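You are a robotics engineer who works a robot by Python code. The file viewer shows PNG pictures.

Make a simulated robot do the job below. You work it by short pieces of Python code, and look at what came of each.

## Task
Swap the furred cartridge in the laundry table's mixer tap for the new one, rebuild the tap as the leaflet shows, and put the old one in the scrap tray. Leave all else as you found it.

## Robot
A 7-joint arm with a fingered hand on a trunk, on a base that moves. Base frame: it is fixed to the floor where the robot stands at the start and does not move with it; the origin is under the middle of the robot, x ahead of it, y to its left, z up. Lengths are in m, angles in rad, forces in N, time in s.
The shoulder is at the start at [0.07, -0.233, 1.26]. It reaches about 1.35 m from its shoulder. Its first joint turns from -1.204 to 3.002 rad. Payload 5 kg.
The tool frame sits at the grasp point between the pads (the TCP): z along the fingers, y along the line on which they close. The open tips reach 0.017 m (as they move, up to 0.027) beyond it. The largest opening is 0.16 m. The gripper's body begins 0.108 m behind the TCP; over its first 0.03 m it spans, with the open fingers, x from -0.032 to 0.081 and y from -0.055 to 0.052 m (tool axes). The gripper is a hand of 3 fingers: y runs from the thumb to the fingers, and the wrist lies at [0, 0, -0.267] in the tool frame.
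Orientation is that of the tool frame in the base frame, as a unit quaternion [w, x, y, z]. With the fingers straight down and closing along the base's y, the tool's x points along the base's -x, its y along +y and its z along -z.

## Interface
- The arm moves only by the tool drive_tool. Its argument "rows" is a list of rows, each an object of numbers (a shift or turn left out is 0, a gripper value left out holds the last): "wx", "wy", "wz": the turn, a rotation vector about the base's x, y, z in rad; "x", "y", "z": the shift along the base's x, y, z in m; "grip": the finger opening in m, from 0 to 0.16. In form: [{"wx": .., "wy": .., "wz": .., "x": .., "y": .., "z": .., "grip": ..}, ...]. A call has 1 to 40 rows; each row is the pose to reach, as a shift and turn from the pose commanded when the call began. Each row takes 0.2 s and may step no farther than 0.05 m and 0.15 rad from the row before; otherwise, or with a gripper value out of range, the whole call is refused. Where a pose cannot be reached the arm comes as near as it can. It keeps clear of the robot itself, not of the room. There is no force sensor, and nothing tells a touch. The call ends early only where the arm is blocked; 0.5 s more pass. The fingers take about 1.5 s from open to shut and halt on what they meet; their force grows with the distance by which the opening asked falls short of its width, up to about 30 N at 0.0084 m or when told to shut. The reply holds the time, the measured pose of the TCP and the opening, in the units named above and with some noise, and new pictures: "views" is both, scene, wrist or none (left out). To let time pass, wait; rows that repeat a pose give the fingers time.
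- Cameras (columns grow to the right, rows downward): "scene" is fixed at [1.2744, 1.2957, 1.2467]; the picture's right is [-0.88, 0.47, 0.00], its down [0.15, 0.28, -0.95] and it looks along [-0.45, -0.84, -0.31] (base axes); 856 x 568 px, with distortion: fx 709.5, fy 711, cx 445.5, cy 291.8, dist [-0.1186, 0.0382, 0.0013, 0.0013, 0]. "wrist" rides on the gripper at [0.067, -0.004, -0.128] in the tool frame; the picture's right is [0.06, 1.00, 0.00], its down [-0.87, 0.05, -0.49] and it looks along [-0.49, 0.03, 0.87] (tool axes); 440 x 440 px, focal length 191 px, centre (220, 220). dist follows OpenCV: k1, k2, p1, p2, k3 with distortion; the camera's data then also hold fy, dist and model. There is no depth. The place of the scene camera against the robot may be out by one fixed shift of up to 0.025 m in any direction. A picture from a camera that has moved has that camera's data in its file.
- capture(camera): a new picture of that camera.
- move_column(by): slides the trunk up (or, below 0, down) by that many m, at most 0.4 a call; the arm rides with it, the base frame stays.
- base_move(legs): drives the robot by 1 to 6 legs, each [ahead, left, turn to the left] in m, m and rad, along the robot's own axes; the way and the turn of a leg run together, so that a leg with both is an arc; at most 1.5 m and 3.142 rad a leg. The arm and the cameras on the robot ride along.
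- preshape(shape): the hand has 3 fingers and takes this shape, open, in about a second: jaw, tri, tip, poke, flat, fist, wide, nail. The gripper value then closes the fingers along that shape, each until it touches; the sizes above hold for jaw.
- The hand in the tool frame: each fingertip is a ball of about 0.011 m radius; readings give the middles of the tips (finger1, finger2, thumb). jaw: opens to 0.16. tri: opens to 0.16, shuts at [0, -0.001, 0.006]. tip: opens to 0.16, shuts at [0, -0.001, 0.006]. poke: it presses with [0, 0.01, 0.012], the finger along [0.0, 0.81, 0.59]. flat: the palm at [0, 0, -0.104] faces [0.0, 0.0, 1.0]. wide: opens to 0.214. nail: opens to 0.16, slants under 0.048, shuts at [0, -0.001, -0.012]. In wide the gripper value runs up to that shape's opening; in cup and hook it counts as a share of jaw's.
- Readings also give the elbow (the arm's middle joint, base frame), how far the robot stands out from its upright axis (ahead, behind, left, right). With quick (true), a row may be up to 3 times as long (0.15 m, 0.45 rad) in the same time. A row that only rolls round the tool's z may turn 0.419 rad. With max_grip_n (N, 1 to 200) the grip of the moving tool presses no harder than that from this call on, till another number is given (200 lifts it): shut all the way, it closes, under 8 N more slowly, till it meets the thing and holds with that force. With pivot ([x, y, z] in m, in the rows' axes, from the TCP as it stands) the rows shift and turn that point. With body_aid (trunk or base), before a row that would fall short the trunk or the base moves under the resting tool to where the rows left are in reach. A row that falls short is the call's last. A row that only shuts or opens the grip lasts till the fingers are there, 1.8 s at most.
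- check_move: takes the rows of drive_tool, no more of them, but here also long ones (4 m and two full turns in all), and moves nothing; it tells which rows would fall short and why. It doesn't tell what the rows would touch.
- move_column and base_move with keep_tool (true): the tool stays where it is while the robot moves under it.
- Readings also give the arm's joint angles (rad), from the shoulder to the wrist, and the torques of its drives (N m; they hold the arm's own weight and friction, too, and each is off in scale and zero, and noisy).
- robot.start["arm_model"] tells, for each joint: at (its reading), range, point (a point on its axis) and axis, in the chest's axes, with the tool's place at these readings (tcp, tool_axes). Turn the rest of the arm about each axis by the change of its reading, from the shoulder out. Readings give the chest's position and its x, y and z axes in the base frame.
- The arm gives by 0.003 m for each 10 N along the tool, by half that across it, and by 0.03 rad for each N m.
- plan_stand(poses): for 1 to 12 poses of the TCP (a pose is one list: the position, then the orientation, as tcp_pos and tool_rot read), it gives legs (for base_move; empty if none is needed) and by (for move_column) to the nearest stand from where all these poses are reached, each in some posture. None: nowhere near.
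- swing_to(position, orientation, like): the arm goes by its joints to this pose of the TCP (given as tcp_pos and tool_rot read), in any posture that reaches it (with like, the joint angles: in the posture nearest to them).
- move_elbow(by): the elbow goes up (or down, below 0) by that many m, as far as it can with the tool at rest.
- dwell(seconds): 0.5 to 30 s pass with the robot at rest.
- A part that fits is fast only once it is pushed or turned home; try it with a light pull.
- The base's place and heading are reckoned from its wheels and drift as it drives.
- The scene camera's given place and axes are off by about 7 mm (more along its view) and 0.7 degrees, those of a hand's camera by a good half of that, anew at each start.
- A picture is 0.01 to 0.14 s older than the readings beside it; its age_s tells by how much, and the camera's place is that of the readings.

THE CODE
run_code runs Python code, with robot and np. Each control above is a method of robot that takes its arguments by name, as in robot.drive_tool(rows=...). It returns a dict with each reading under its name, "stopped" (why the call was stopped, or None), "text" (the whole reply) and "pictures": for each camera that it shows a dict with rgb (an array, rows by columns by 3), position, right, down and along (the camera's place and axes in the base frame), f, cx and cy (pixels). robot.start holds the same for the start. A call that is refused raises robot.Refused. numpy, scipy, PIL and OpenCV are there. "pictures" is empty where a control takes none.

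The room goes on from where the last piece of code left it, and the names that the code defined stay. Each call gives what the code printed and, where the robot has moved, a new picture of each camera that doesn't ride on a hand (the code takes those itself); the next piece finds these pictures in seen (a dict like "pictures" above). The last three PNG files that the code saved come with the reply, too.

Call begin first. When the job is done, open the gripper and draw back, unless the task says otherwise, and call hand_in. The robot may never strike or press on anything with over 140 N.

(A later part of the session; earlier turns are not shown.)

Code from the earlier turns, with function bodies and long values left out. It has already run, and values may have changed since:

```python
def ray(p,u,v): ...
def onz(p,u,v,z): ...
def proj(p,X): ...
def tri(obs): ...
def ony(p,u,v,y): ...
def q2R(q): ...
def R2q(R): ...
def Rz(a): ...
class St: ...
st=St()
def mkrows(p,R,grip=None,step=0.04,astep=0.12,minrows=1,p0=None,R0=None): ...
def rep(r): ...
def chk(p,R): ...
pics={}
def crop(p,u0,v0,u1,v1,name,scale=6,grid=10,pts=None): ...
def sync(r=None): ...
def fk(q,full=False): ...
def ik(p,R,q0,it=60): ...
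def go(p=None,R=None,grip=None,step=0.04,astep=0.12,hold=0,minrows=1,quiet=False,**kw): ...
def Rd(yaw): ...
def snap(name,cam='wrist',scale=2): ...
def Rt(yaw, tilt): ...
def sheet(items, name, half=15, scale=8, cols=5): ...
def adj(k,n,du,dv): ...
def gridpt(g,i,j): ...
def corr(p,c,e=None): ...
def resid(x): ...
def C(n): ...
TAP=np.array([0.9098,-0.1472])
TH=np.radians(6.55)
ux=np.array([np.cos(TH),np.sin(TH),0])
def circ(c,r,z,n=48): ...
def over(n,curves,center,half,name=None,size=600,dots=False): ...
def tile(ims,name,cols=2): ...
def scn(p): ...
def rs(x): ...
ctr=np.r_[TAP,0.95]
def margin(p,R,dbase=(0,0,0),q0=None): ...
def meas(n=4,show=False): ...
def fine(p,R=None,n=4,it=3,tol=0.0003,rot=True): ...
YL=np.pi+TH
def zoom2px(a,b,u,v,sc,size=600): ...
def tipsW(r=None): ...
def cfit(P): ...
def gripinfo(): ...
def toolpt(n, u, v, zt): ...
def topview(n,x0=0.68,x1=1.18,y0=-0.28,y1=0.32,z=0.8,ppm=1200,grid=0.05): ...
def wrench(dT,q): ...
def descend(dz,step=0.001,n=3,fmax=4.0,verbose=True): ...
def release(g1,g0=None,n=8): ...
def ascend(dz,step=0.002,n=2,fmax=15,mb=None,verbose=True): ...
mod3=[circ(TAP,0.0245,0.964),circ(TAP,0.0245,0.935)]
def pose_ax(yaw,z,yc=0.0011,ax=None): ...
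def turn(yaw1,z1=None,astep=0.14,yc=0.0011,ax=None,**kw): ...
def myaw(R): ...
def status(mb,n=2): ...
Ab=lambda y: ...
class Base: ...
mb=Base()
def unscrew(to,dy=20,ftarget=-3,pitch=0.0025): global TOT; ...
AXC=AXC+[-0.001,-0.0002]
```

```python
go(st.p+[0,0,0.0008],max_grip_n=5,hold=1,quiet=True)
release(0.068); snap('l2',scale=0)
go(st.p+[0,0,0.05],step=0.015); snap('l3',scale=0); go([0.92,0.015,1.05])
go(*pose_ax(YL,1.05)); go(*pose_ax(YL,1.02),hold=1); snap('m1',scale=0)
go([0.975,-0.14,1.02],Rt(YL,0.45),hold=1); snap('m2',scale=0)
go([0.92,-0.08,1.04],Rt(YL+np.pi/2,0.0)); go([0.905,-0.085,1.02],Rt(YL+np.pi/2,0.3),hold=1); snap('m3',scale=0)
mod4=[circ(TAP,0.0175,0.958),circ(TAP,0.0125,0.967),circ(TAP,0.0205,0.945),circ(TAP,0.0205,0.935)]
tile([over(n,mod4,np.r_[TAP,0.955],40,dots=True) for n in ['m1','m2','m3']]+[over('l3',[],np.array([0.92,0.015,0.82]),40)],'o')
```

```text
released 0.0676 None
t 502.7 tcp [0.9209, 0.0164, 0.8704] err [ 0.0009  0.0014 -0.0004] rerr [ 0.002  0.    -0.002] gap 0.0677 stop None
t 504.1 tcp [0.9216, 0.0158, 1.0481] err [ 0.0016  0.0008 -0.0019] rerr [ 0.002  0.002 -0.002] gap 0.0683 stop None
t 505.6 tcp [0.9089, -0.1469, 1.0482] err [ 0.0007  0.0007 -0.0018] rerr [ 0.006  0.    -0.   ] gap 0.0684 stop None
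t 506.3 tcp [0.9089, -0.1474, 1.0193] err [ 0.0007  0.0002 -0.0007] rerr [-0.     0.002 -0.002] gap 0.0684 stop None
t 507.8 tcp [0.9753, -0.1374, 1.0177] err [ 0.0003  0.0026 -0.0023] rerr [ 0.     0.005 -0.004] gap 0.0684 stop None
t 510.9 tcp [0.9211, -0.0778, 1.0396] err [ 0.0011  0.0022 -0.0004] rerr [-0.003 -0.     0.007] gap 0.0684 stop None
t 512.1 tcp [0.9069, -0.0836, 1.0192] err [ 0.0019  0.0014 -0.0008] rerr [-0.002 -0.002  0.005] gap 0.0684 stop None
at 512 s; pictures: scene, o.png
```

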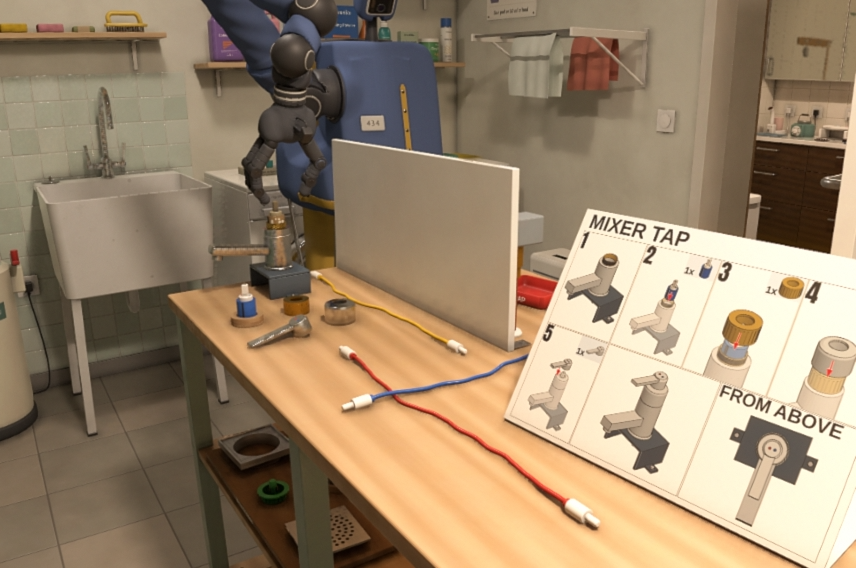

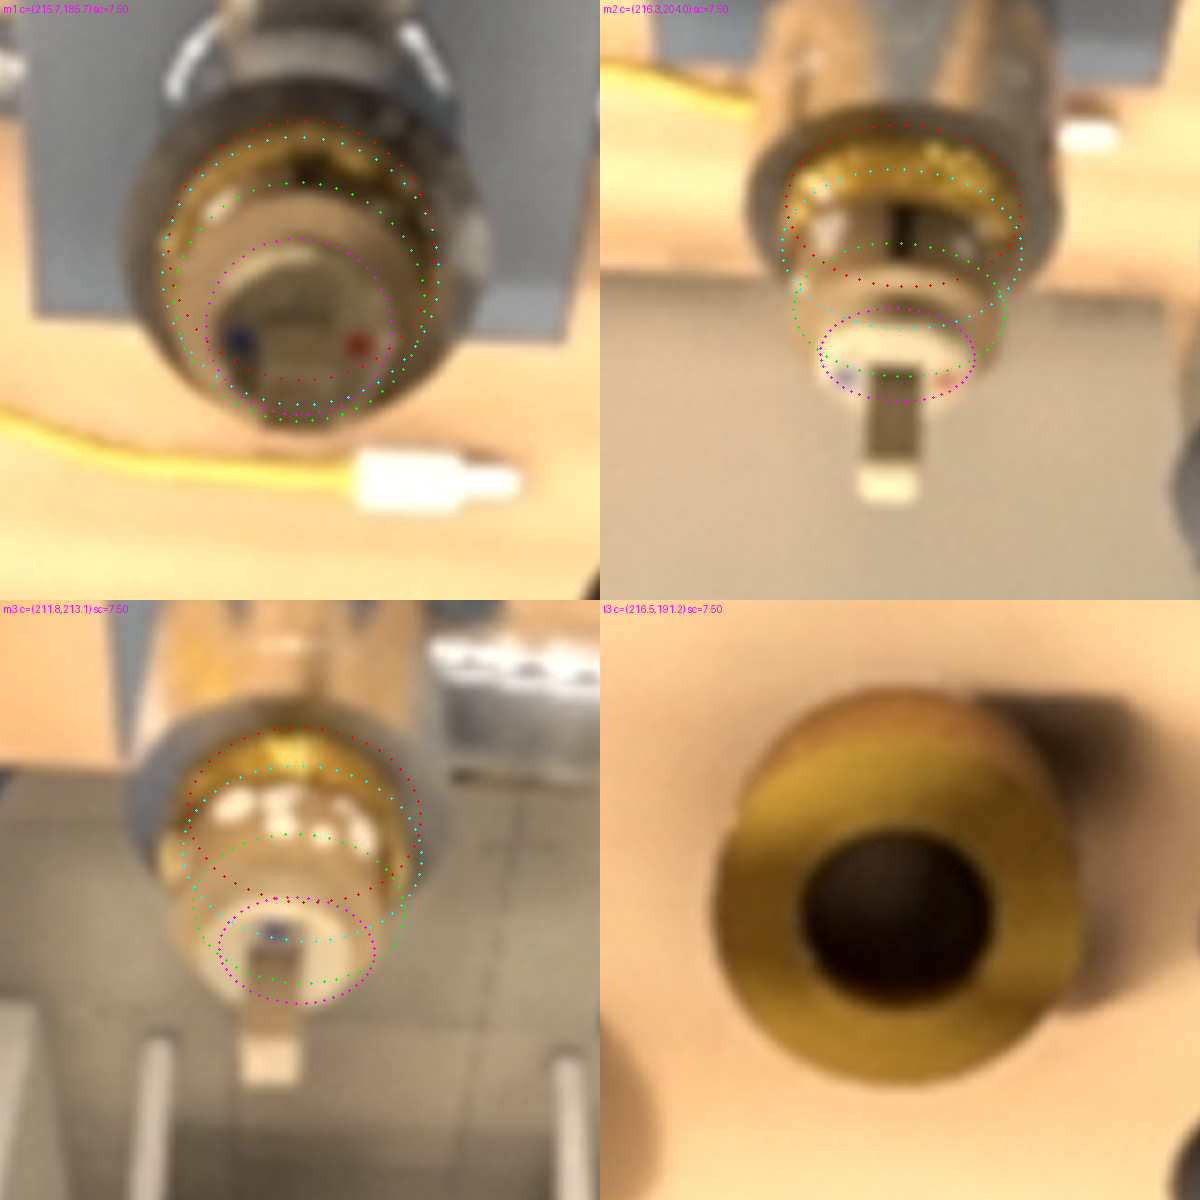

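```python
go([0.91,-0.11,1.05],Rd(YL+np.pi/2)); go(*pose_ax(YL,1.05,yc=0.0016),grip=0.058); st.yaw=YL
go(*pose_ax(YL,0.99,yc=0.0016),step=0.02); go(*pose_ax(YL,0.9615,yc=0.0016),step=0.01,hold=1)
mb=meas(5,True); snap('n0',scale=0)
go(grip=0.0,max_grip_n=6,hold=5); gripinfo(); status(mb,3); snap('n1',scale=0); snap('ns1','scene',0)
tile([over('n1',[],(215,210),50),over('ns1',mod4,ctr,30,dots=True)],'o')
```

```text
t 513.9 tcp [0.9101, -0.111, 1.0498] err [ 0.0001 -0.001  -0.0002] rerr [ 0.002 -0.004  0.006] gap 0.0684 stop None
t 517.8 tcp [0.9082, -0.146, 1.0501] err [0.0001 0.0011 0.0001] rerr [-0.     0.002  0.002] gap 0.0576 stop None
t 519.1 tcp [0.9073, -0.1453, 0.9895] err [-0.0008  0.0018 -0.0005] rerr [-0.002 -0.     0.002] gap 0.0576 stop None
t 520.1 tcp [0.9082, -0.1453, 0.961] err [ 0.0001  0.0018 -0.0005] rerr [-0.     0.002  0.002] gap 0.0576 stop None
meas [ 0.9081 -0.1451  0.9611] dcmd [-0.      0.002  -0.0004] rot [-0.     0.002  0.002] gap 0.0576 T [26.1  30.07 11.81 -4.3  -0.03 -0.26 -0.4 ]
t 525.2 tcp [0.9081, -0.145, 0.9613] err [-0.      0.0021 -0.0002] rerr [-0.     0.002  0.002] gap 0.0243 stop None
tips [[0.0144, 0.0239, 0.0068], [-0.0146, 0.0254, 0.0062], [0.0002, -0.0248, 0.0053]] gap 0.0243 centre tool [-0.0013  0.002 ] r 0.0159 world [ 0.9071 -0.1472] z [0.9545 0.9551 0.956 ]
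yaw 186.6 lag -0.10 zc 0.9615 zm 0.9612 dxy [-0.0001  0.0021] F [-0.1  0.4  0.6] T7 -0.37 gap 0.0246 j7 -0.71
at 527 s; pictures: scene, o.png
```

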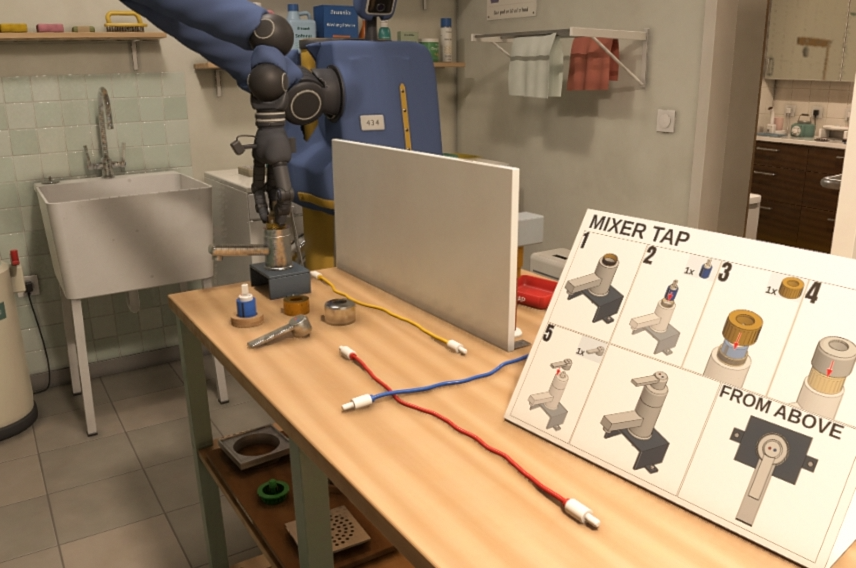

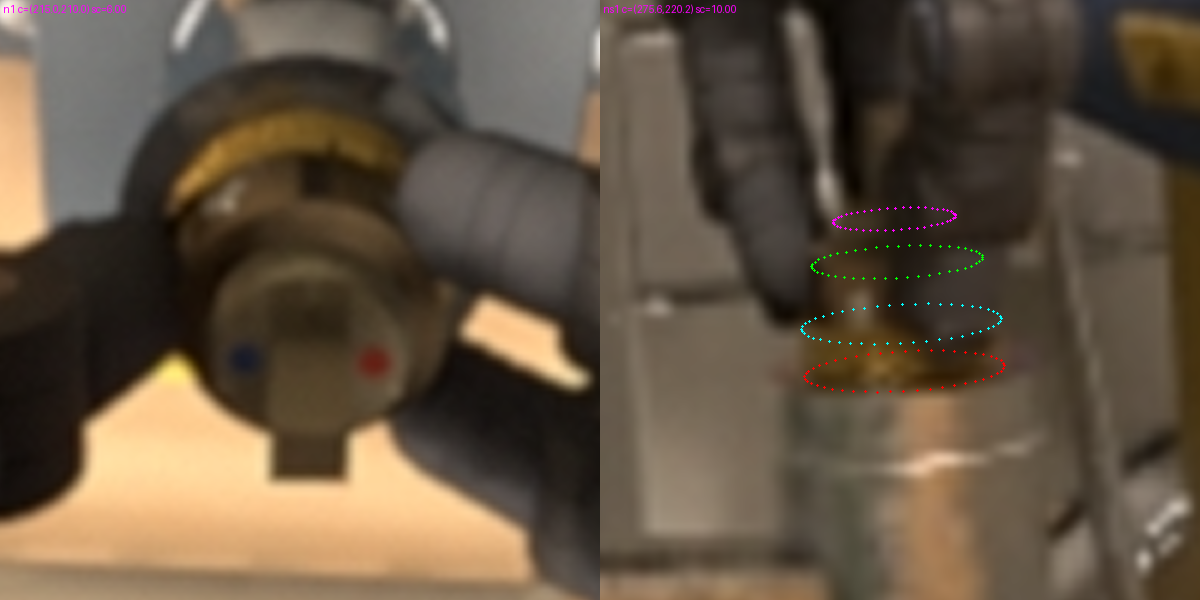

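```python
go(grip=0.0,max_grip_n=18,hold=2); gripinfo(); snap('n2',scale=0); CART_CMD=(st.p.copy(),st.R); print(CART_CMD[0])
r1=ascend(0.008,step=0.001,mb=mb,fmax=22); snap('n3',scale=0); snap('ns3','scene',0)
tile([over('n2',[],(215,210),50),over('n3',[],(215,210),50),over('ns3',mod4,ctr,30,dots=True)],'o')
```

```text
t 527.4 tcp [0.9081, -0.1451, 0.961] err [-0.      0.002  -0.0005] rerr [-0.     0.002  0.002] gap 0.0251 stop None
tips [[0.015, 0.0233, 0.0056], [-0.0158, 0.0233, 0.006], [0.0006, -0.0229, 0.005]] gap 0.0251 centre tool [-0.0004  0.0028] r 0.0147 world [ 0.908  -0.1479] z [0.9554 0.955  0.956 ]
[ 0.90811749 -0.14711044  0.9615    ]
zc 0.9625 zm 0.9616 dxy [-0.0007  0.0025] F [ 1.8  1.5 -1.2] T7 0.04 gap 0.0251
zc 0.9635 zm 0.9622 dxy [0.001  0.0008] F [-0.3  2.7 -0.9] T7 0.05 gap 0.0251
zc 0.9645 zm 0.9634 dxy [-0.001   0.0019] F [ 1.3  2.5 -1.4] T7 -0.01 gap 0.0251
zc 0.9655 zm 0.9640 dxy [-0.0003  0.0019] F [ 0.7  2.7 -0.7] T7 0.00 gap 0.0251
zc 0.9665 zm 0.9656 dxy [-0.0002  0.001 ] F [-0.2  0.6 -0.1] T7 0.02 gap 0.0251
zc 0.9675 zm 0.9663 dxy [0.0007 0.0023] F [ 0.6  1.2 -0.9] T7 0.03 gap 0.0251
zc 0.9685 zm 0.9680 dxy [0.001  0.0031] F [-0.2  0.1 -0.6] T7 0.03 gap 0.0251
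zc 0.9695 zm 0.9685 dxy [0.0008 0.001 ] F [ 0.8  0.9 -0.6] T7 0.02 gap 0.0251
at 539 s; pictures: scene, o.png
```

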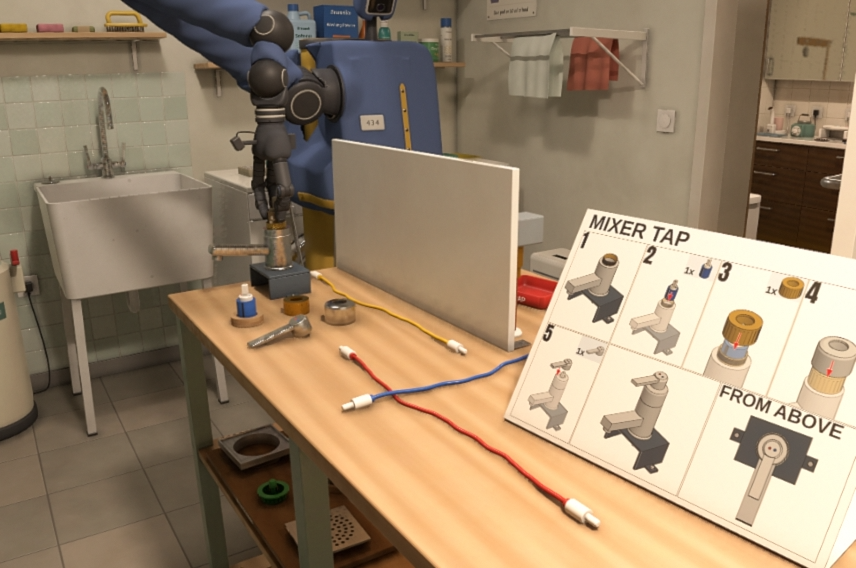

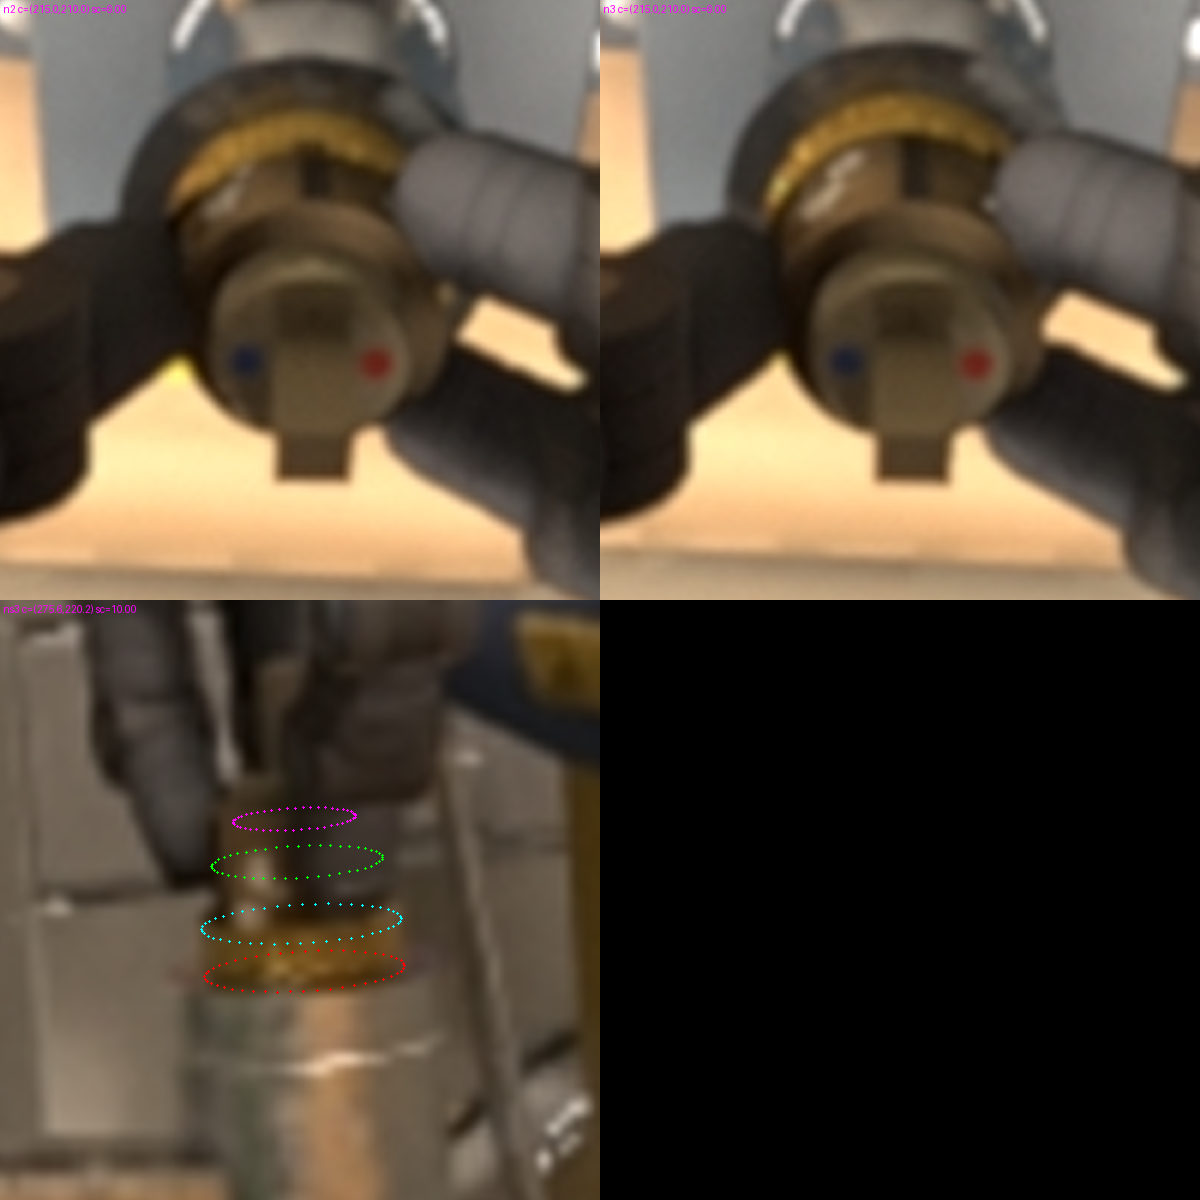

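```python
ims=[];imw=[]
for k in range(4):
    if ascend(0.009,step=0.003,mb=mb,fmax=8): break
    snap('n4_%d'%k,scale=0); snap('ns4_%d'%k,'scene',0)
    imw.append(over('n4_%d'%k,[],(215,200),50,size=400)); ims.append(over('ns4_%d'%k,mod4[2:],ctr+[0,0,0.02],25,dots=True,size=400))
tile(imw+ims,'o',4)
```

```text
zc 0.9725 zm 0.9720 dxy [-0.0005  0.0003] F [ 0.4  1.9 -0.8] T7 -0.03 gap 0.0248
zc 0.9755 zm 0.9749 dxy [0.0009 0.0009] F [-0.2  1.8 -0.7] T7 0.06 gap 0.0248
zc 0.9785 zm 0.9776 dxy [-0.001   0.0018] F [ 0.1 -0.3 -0.5] T7 0.01 gap 0.0254
zc 0.9815 zm 0.9819 dxy [0.0001 0.0004] F [-0.3 -0.  -0.7] T7 0.06 gap 0.0254
zc 0.9845 zm 0.9848 dxy [0.0008 0.0014] F [-0.4 -0.5  0. ] T7 0.03 gap 0.0254
zc 0.9875 zm 0.9870 dxy [-0.0003  0.0014] F [-0.2 -0.3 -0.2] T7 0.02 gap 0.0254
zc 0.9905 zm 0.9916 dxy [-0.0006  0.0003] F [-0.1 -0.5  0.2] T7 0.01 gap 0.0254
zc 0.9935 zm 0.9942 dxy [0.0002 0.001 ] F [-0.4 -0.2 -0.7] T7 0.06 gap 0.0254
zc 0.9965 zm 0.9956 dxy [0.0007 0.0016] F [-0.4 -0.8  0.6] T7 0.02 gap 0.0254
zc 0.9995 zm 0.9986 dxy [0.0004 0.0012] F [-0.1 -0.8  0.8] T7 0.01 gap 0.0255
zc 1.0025 zm 1.0017 dxy [-0.0004  0.0021] F [-0.3 -0.8  0.1] T7 0.02 gap 0.0258
zc 1.0055 zm 1.0046 dxy [0.0007 0.0014] F [ 0.1 -0.5 -0. ] T7 0.03 gap 0.0258
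at 559 s; pictures: scene, o.png
```

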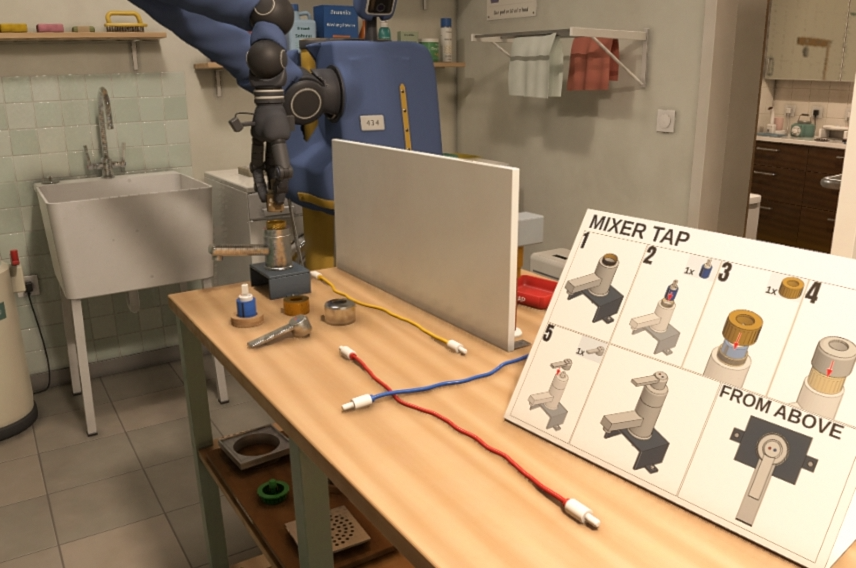

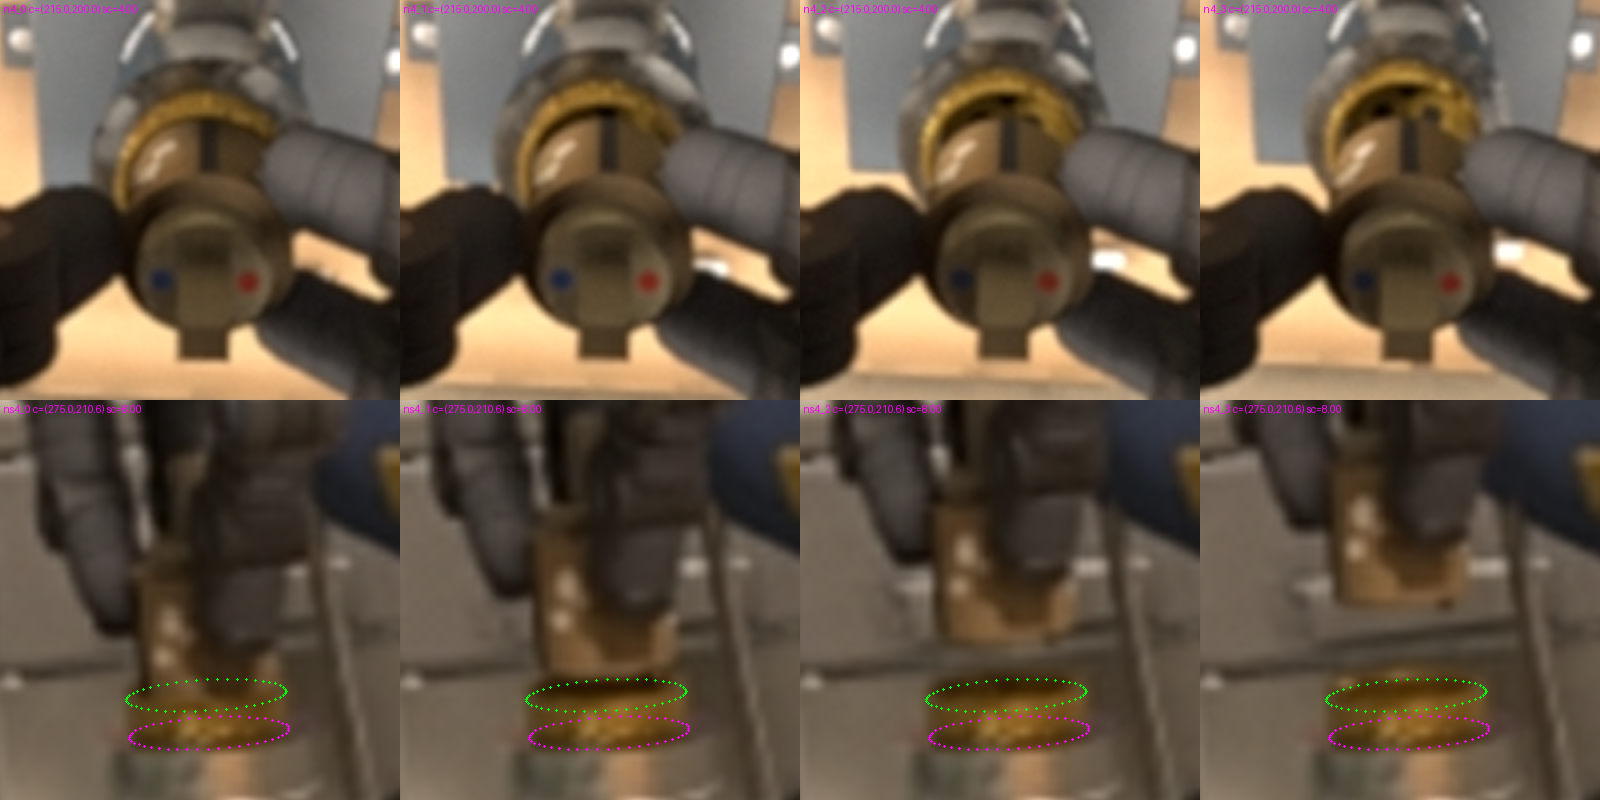

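```python
go(st.p+[0,0,0.045],step=0.015); snap('ns5','scene',0)
go([0.99,-0.05,1.05]); go(R=Rd(YL+np.pi/2),astep=0.3); st.yaw=YL+np.pi/2
go([0.99,-0.05,0.88],step=0.03); snap('ns6','scene',0); go([0.99,-0.05,0.849],step=0.01,hold=1)
print(descend(0.016,fmax=2.5)); OLD_PARK=(st.p.copy(),st.R); snap('o1'); snap('os1','scene',0)
tile([over('ns5',[],ctr+[0,0,0.07],25),over('ns6',[],np.array([0.99,-0.05,0.85]),30),over('os1',[],np.array([0.99,-0.05,0.82]),30)],'o',3)
```

```text
t 559.5 tcp [0.9072, -0.1456, 1.0496] err [-0.0009  0.0015 -0.0009] rerr [0.002 0.002 0.002] gap 0.0258 stop None
t 560.7 tcp [0.9899, -0.0482, 1.0487] err [-0.0001  0.0018 -0.0013] rerr [-0.004  0.006  0.002] gap 0.0254 stop None
t 562.4 tcp [0.9897, -0.0485, 1.0485] err [-0.0003  0.0015 -0.0015] rerr [-0.005 -0.003  0.   ] gap 0.0254 stop None
t 564.1 tcp [0.9903, -0.0486, 0.8791] err [ 0.0003  0.0014 -0.0009] rerr [-0.007 -0.002 -0.001] gap 0.0254 stop None
t 565.2 tcp [0.9904, -0.0484, 0.8479] err [ 0.0004  0.0016 -0.0011] rerr [-0.007 -0.002 -0.001] gap 0.0254 stop None
zc 0.8470 zm 0.8465 dxy [0.0011 0.0007] F [-0.2 -0.2  0.1] T7 -0.03 gap 0.0254
zc 0.8460 zm 0.8457 dxy [-0.     -0.0002] F [-0.  -0.1  0.2] T7 0.05 gap 0.0254
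zc 0.8450 zm 0.8445 dxy [ 0.0002 -0.0004] F [0.2 0.2 0. ] T7 -0.03 gap 0.0255
zc 0.8440 zm 0.8422 dxy [0.0006 0.0003] F [-0.2 -0.1 -0.4] T7 0.03 gap 0.0255
zc 0.8430 zm 0.8428 dxy [-0.0006  0.0011] F [-0.4  0.2 -0.3] T7 -0.02 gap 0.0255
zc 0.8420 zm 0.8426 dxy [0.0002 0.0007] F [-0.1  0.2  0.2] T7 -0.05 gap 0.0255
zc 0.8410 zm 0.8406 dxy [-0.0004  0.0003] F [ 0.1  0.1 -0.1] T7 -0.03 gap 0.0255
zc 0.8400 zm 0.8408 dxy [0.0004 0.0012] F [ 0.1  0.2 -0.3] T7 0.02 gap 0.0255
zc 0.8390 zm 0.8391 dxy [0.0009 0.0005] F [-0.1 -0.  -0.1] T7 -0.02 gap 0.0255
zc 0.8380 zm 0.8367 dxy [-0.0003  0.0005] F [-0.8  0.3  2. ] T7 0.01 gap 0.0255
zc 0.8370 zm 0.8367 dxy [-0.0002  0.0004] F [-0.9  0.4  2.3] T7 -0.04 gap 0.0255
zc 0.8360 zm 0.8364 dxy [-0.0002  0.0007] F [-1.3  0.1  4.4] T7 -0.01 gap 0.0257
True
at 592 s; pictures: scene, o1.png, o.png
```

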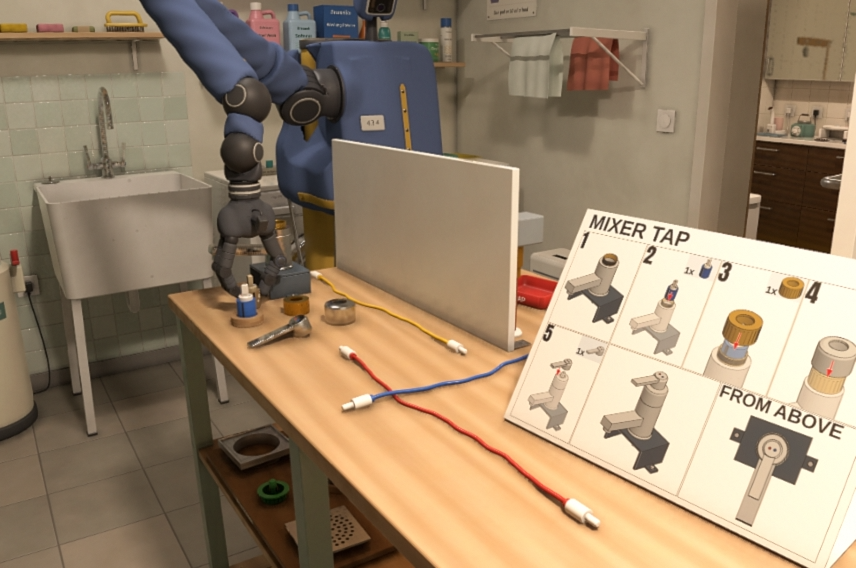

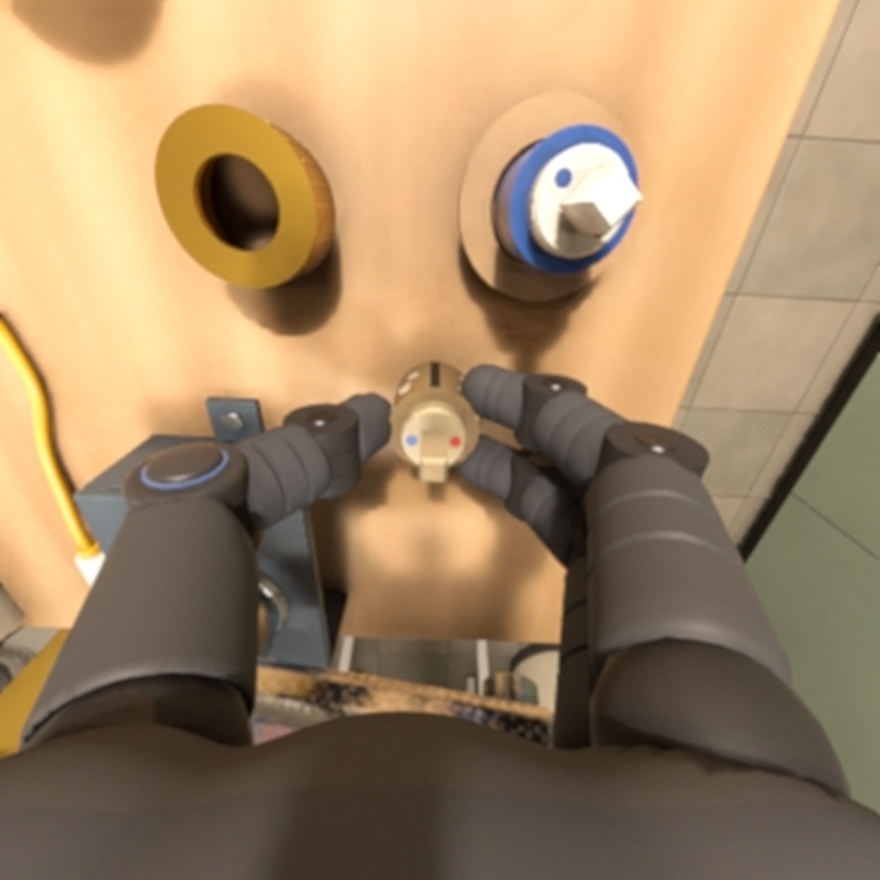

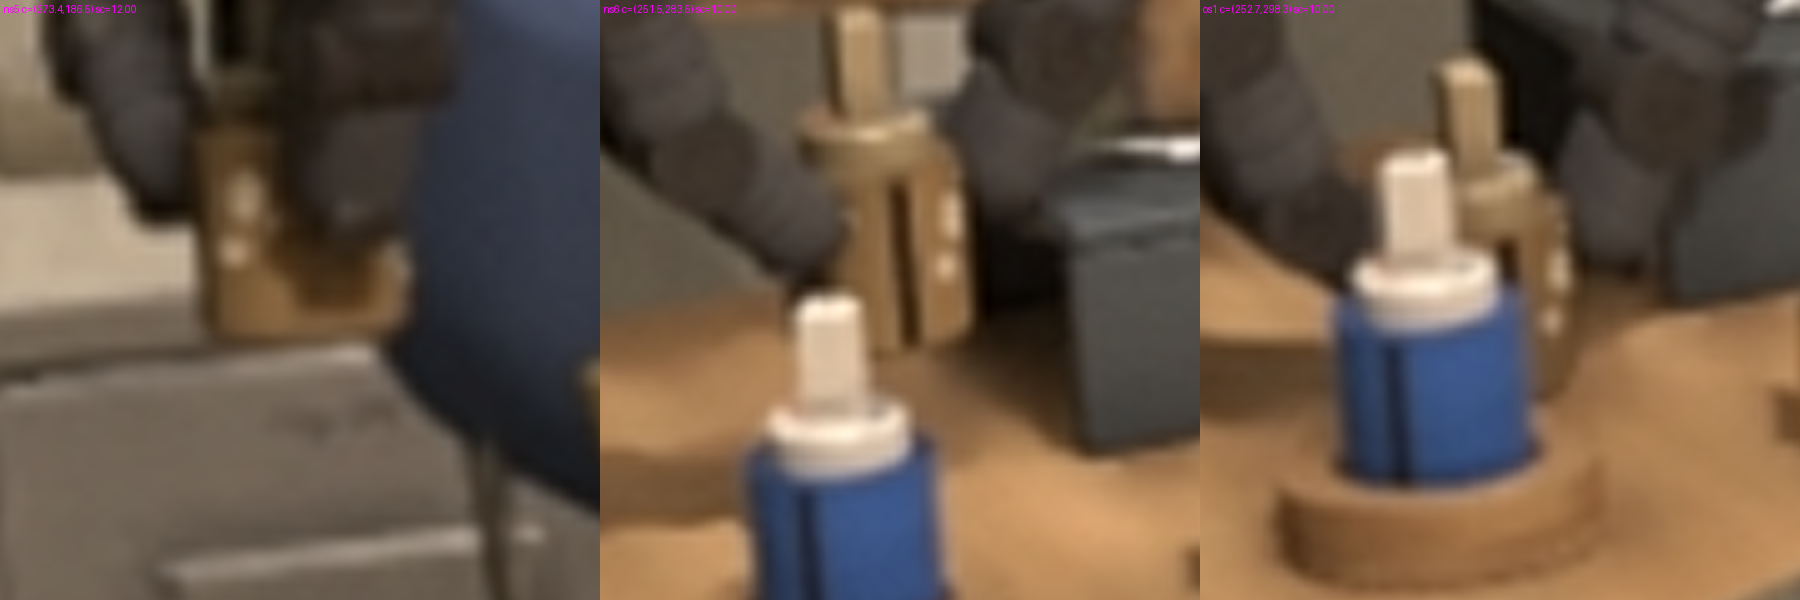

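```python
go(st.p+[0,0,0.002],max_grip_n=5,hold=1,quiet=True)
release(0.05); snap('o2',scale=0)
go(st.p+[0,0,0.07],step=0.015); snap('o3',scale=0); go([0.99,-0.05,1.03]); go(R=Rd(YL),astep=0.3); st.yaw=YL
go(np.r_[AXC,1.03]-0.06*ux); go(np.r_[AXC,0.99]-0.06*ux,hold=1); snap('p1',scale=0)
go(*pose_ax(YL,1.0),hold=1); snap('p2',scale=0)
tile([over('p1',mod4[2:3],np.r_[TAP,0.94],35,dots=True),over('p2',mod4[2:3],np.r_[TAP,0.94],35,dots=True),over('o3',[],(240,150),100)],'o',3)
```

```text
released 0.0499 None
t 597.0 tcp [0.9904, -0.0485, 0.9079] err [ 0.0004  0.0015 -0.0001] rerr [-0.004  0.001 -0.004] gap 0.0499 stop None
t 598.2 tcp [0.9905, -0.0492, 1.0301] err [0.0005 0.0008 0.0001] rerr [-0.003 -0.    -0.004] gap 0.0499 stop None
t 599.8 tcp [0.9904, -0.0483, 1.0293] err [ 0.0004  0.0017 -0.0007] rerr [-0.002  0.002 -0.   ] gap 0.0499 stop None
t 601.2 tcp [0.8501, -0.1548, 1.0311] err [0.0014 0.0007 0.0011] rerr [ 0.    -0.002  0.004] gap 0.0499 stop None
t 602.3 tcp [0.8484, -0.1545, 0.9897] err [-0.0003  0.001  -0.0003] rerr [-0.002  0.002  0.002] gap 0.0499 stop None
t 603.3 tcp [0.908, -0.1444, 1.0008] err [-0.0002  0.0032  0.0008] rerr [-0.002  0.004  0.002] gap 0.0499 stop None
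at 603 s; pictures: scene, o.png
```

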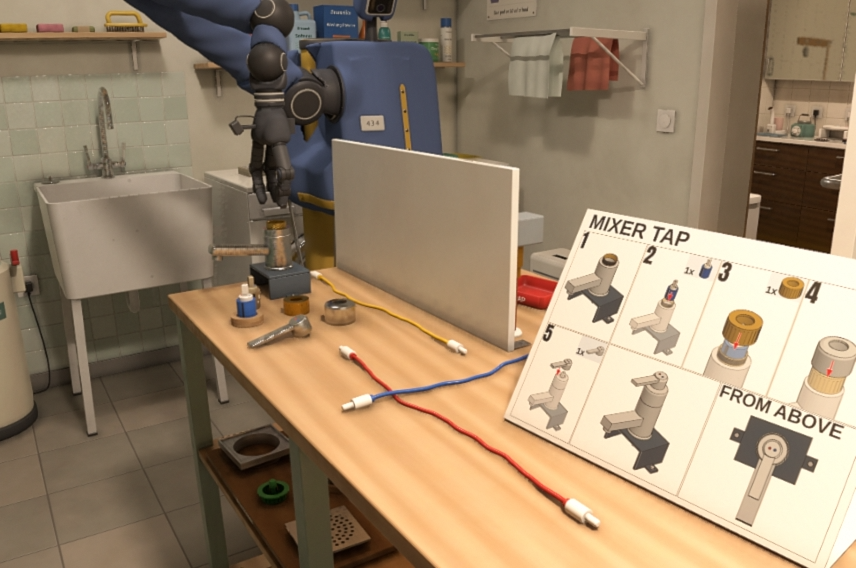

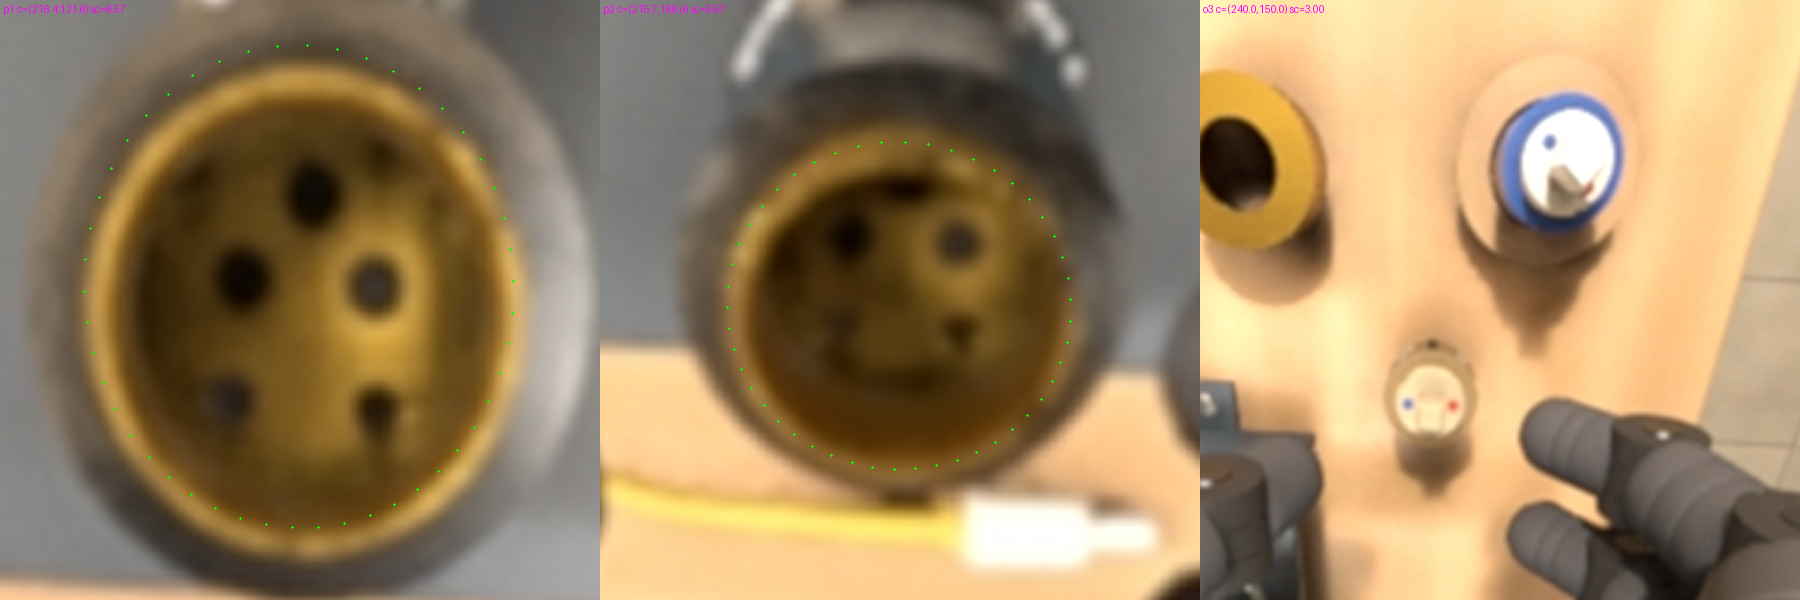

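```python
def dot(n,uv,col,rad=4):
    im=pics[n]['rgb'].astype(float); u,v=uv
    L=np.log(im+8)
    S_=L[...,0]-L[...,1] if col=='r' else L[...,2]-L[...,0]
    for it in range(4):
        yy,xx=np.mgrid[int(round(v))-rad-2:int(round(v))+rad+3,int(round(u))-rad-2:int(round(u))+rad+3]
        d=np.hypot(xx-u,yy-v); Sg=S_[yy,xx]; pk=Sg[d<rad-1].max(); bg=np.median(Sg[(d>rad-0.7)&(d<rad+0.7)])
        W=np.clip(Sg-(bg+0.3*(pk-bg)),0,None)*(d<rad)
        u,v=(W*xx).sum()/W.sum(),(W*yy).sum()/W.sum()
    return np.array([u,v])
def dots(n,c3,yaw,sep=0.008,rad=4):
    # c3: collar centre, yaw: direction of the stripe
    e=np.array([-np.sin(yaw),np.cos(yaw),0])*sep
    return dot(n,proj(C(n),c3+e)[0],'b',rad),dot(n,proj(C(n),c3-e)[0],'r',rad)
D={n:dots(n,np.r_[0.9088,-0.147,0.968],TH) for n in ['j1','m1','m2','n0','n1','n2','k0','k1','k3']}
for i in (0,1):
    X,res=tri([(C(n),*D[n][i]) for n in D if not(n=='k3' and i==0)]); print(X.round(4),np.round(res,4))
REFD=D['n2']; print(REFD, D['n0'])
NC=np.array([1.0187,0.031,0.854]); YN=np.radians(56.2+180)
go([0.908,-0.147,1.03]); go([1.0187,0.030,1.0],Rd(YN),grip=0.058); st.yaw=YN
go([1.0187,0.030,0.90],hold=1); snap('q1',scale=0)
over('q1',[circ(NC,0.0125,0.854),circ(NC,0.0175,0.845)],NC,35,'o',dots=True)
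```

```text
[ 0.9076 -0.1397  0.9708] [0.0004 0.0008 0.0005 0.0004 0.0007 0.0009 0.0009 0.0006]
[ 0.9096 -0.1555  0.9706] [0.0007 0.0007 0.0002 0.0004 0.0006 0.0009 0.0009 0.0004 0.0006]
(array([206.07718301, 220.10904021]), array([227.63108285, 220.59651176])) (array([204.31492198, 219.41849336]), array([225.89195337, 220.26948737]))
t 604.1 tcp [0.9087, -0.1452, 1.0283] err [ 0.0007  0.0018 -0.0017] rerr [-0.002  0.002  0.002] gap 0.0499 stop None
t 606.2 tcp [1.0188, 0.0328, 1.0003] err [0.0001 0.0028 0.0003] rerr [-0.006  0.003  0.005] gap 0.0572 stop None
t 607.3 tcp [1.0195, 0.0315, 0.9002] err [0.0008 0.0015 0.0002] rerr [-0.005  0.002  0.002] gap 0.0572 stop None
at 607 s; pictures: scene, o.png
```

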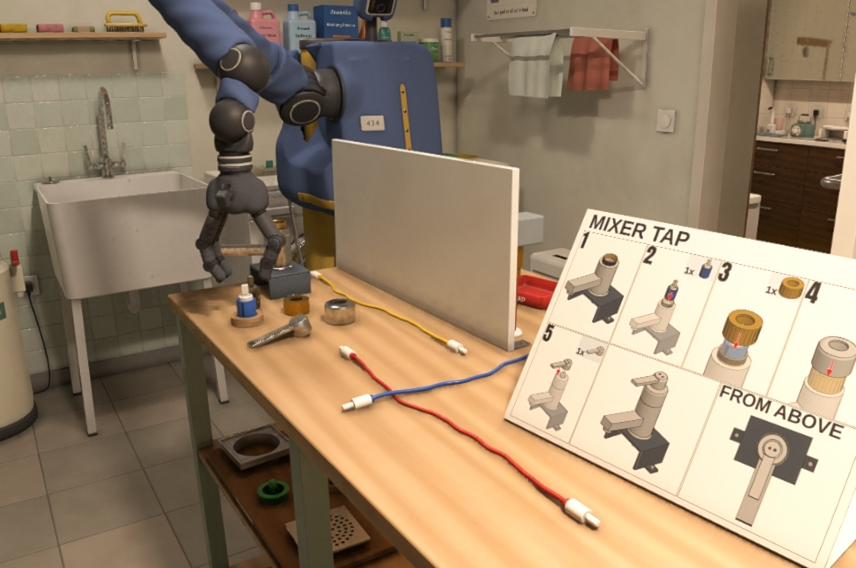

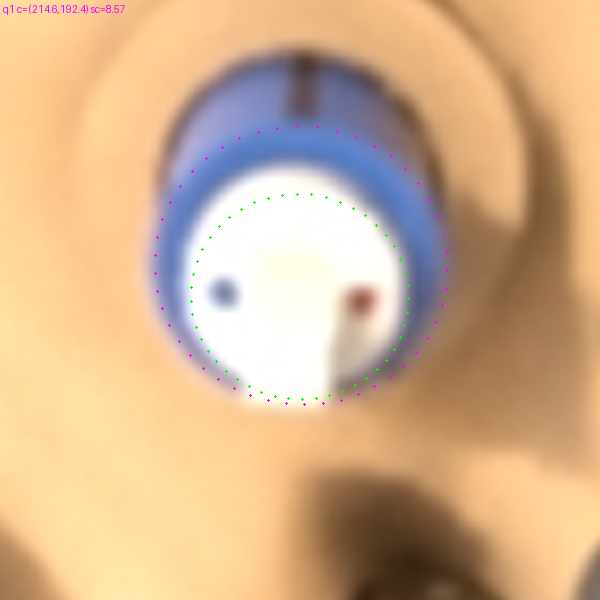

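```python
DN={n:dots(n,NC,YN-np.pi) for n in ['q1','f1','f2','f3','h1','j1','g4','o1','o3','d1','d2','e4']}
Xb,res=tri([(C(n),*DN[n][0]) for n in ['q1','f2','f3','g4','o1','o3','d1','e4']]); print(Xb.round(4),np.round(res,4))
Xr,res=tri([(C(n),*DN[n][1]) for n in ['q1','f1','f2','f3','h1','j1','d2']]); print(Xr.round(4),np.round(res,4))
zc=(Xb[2]+Xr[2])/2
def cart_pose(n,z,D_):
    b=onz(C(n),*D_[0],z); r_=onz(C(n),*D_[1],z); e=b-r_
    return (b+r_)/2,np.degrees(np.arctan2(e[1],e[0]))-90,np.linalg.norm(e)
print(cart_pose('q1',zc,DN['q1']),pics['q1']['meas'][0])
for n in ['n0','n2','j1']:
    c,a,sep=cart_pose(n,0.9707,D[n]); P_,R_=pics[n]['meas']; print(n,c,a,sep,R_.inv().apply(c-P_))
```

```text
[1.0122 0.0358 0.8534] [0.0009 0.0009 0.0006 0.0015 0.0008 0.0005 0.0004 0.0002]
[1.0253 0.0268 0.8535] [0.0008 0.0011 0.0012 0.0006 0.0008 0.0007 0.0002]
(array([1.01794562, 0.03152113, 0.85347264]), np.float64(55.292237116661056), np.float64(0.016015487294573322)) [1.0195 0.0315 0.9002]
n0 [ 0.90847649 -0.14718699  0.9707    ] 7.142141165868324 0.015909486946352653 [ 0.00011302  0.00211544 -0.00960049]
n2 [ 0.908434   -0.14847083  0.9707    ] 8.246967579406402 0.015898097372974533 [-0.0000781   0.0033857  -0.00970026]
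j1 [ 0.90832839 -0.14708178  0.9707    ] 6.929324498335333 0.015701881631500252 [0.00060208 0.00025576 0.0297    ]
at 607 s; pictures: none, as the robot has not moved
```

```python
def inhand(n,guess=None,sep=0.01595):
    # collar centre in the tool frame and stripe angle against the tool, depth from the two marks' spacing
    guess=REFD if guess is None else guess
    b=dot(n,guess[0],'b',5); r_=dot(n,guess[1],'r',5)
    B=toolpt(n,*b,-0.0096); Rr=toolpt(n,*r_,-0.0096); e=Rr-B
    print(n,'px',b.round(2),r_.round(2),'centre',((B+Rr)/2).round(4),'ang %.2f'%np.degrees(np.arctan2(e[0],e[1])),'sep %.5f'%np.linalg.norm(e)); return (B+Rr)/2
inhand('n0',D['n0']);inhand('n2');inhand('n4_3');inhand('o1')
c,a,_=cart_pose('q1',0.8535,DN['q1']); YN=np.radians(235.0); st.yaw=YN
tgt=c-Rd(YN).apply([0,0.0025,-0.0096]); d=tgt-pics['q1']['meas'][0]; print(tgt,d)
go(st.p+[d[0],d[1],-0.02],Rd(YN)); go([st.p[0],st.p[1],0.8445],step=0.01,hold=1); snap('q2',scale=0); inhand('q2')
tile([over('n0',[],(215,210),50),over('q2',[],(215,210),50)],'o')
```

```text
n0 px [204.32 219.41] [225.89 220.25] centre [ 0.0001  0.0021 -0.0096] ang 0.52 sep 0.01590
n2 px [206.08 220.09] [227.61 220.61] centre [-0.0001  0.0034 -0.0096] ang 1.50 sep 0.01589
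n4_3 px [205.8  220.12] [227.47 220.66] centre [-0.0007  0.0034 -0.0096] ang 1.36 sep 0.01610
o1 px [205.37 219.89] [227.19 220.39] centre [ 0.0006  0.0027 -0.0096] ang 1.50 sep 0.01626
[1.01590399 0.03296392 0.8439    ] [-0.00359601  0.00146392 -0.0563    ]
t 608.0 tcp [1.0153, 0.0322, 0.8776] err [ 0.0002  0.0007 -0.0024] rerr [-0.002 -0.001  0.003] gap 0.0572 stop None
t 609.2 tcp [1.015, 0.032, 0.8431] err [-0.0001  0.0005 -0.0014] rerr [-0.004 -0.     0.003] gap 0.0572 stop None
q2 px [206.42 220.39] [228.39 221.13] centre [ 0.0011  0.0038 -0.0096] ang 0.94 sep 0.01621
at 609 s; pictures: scene, o.png
```

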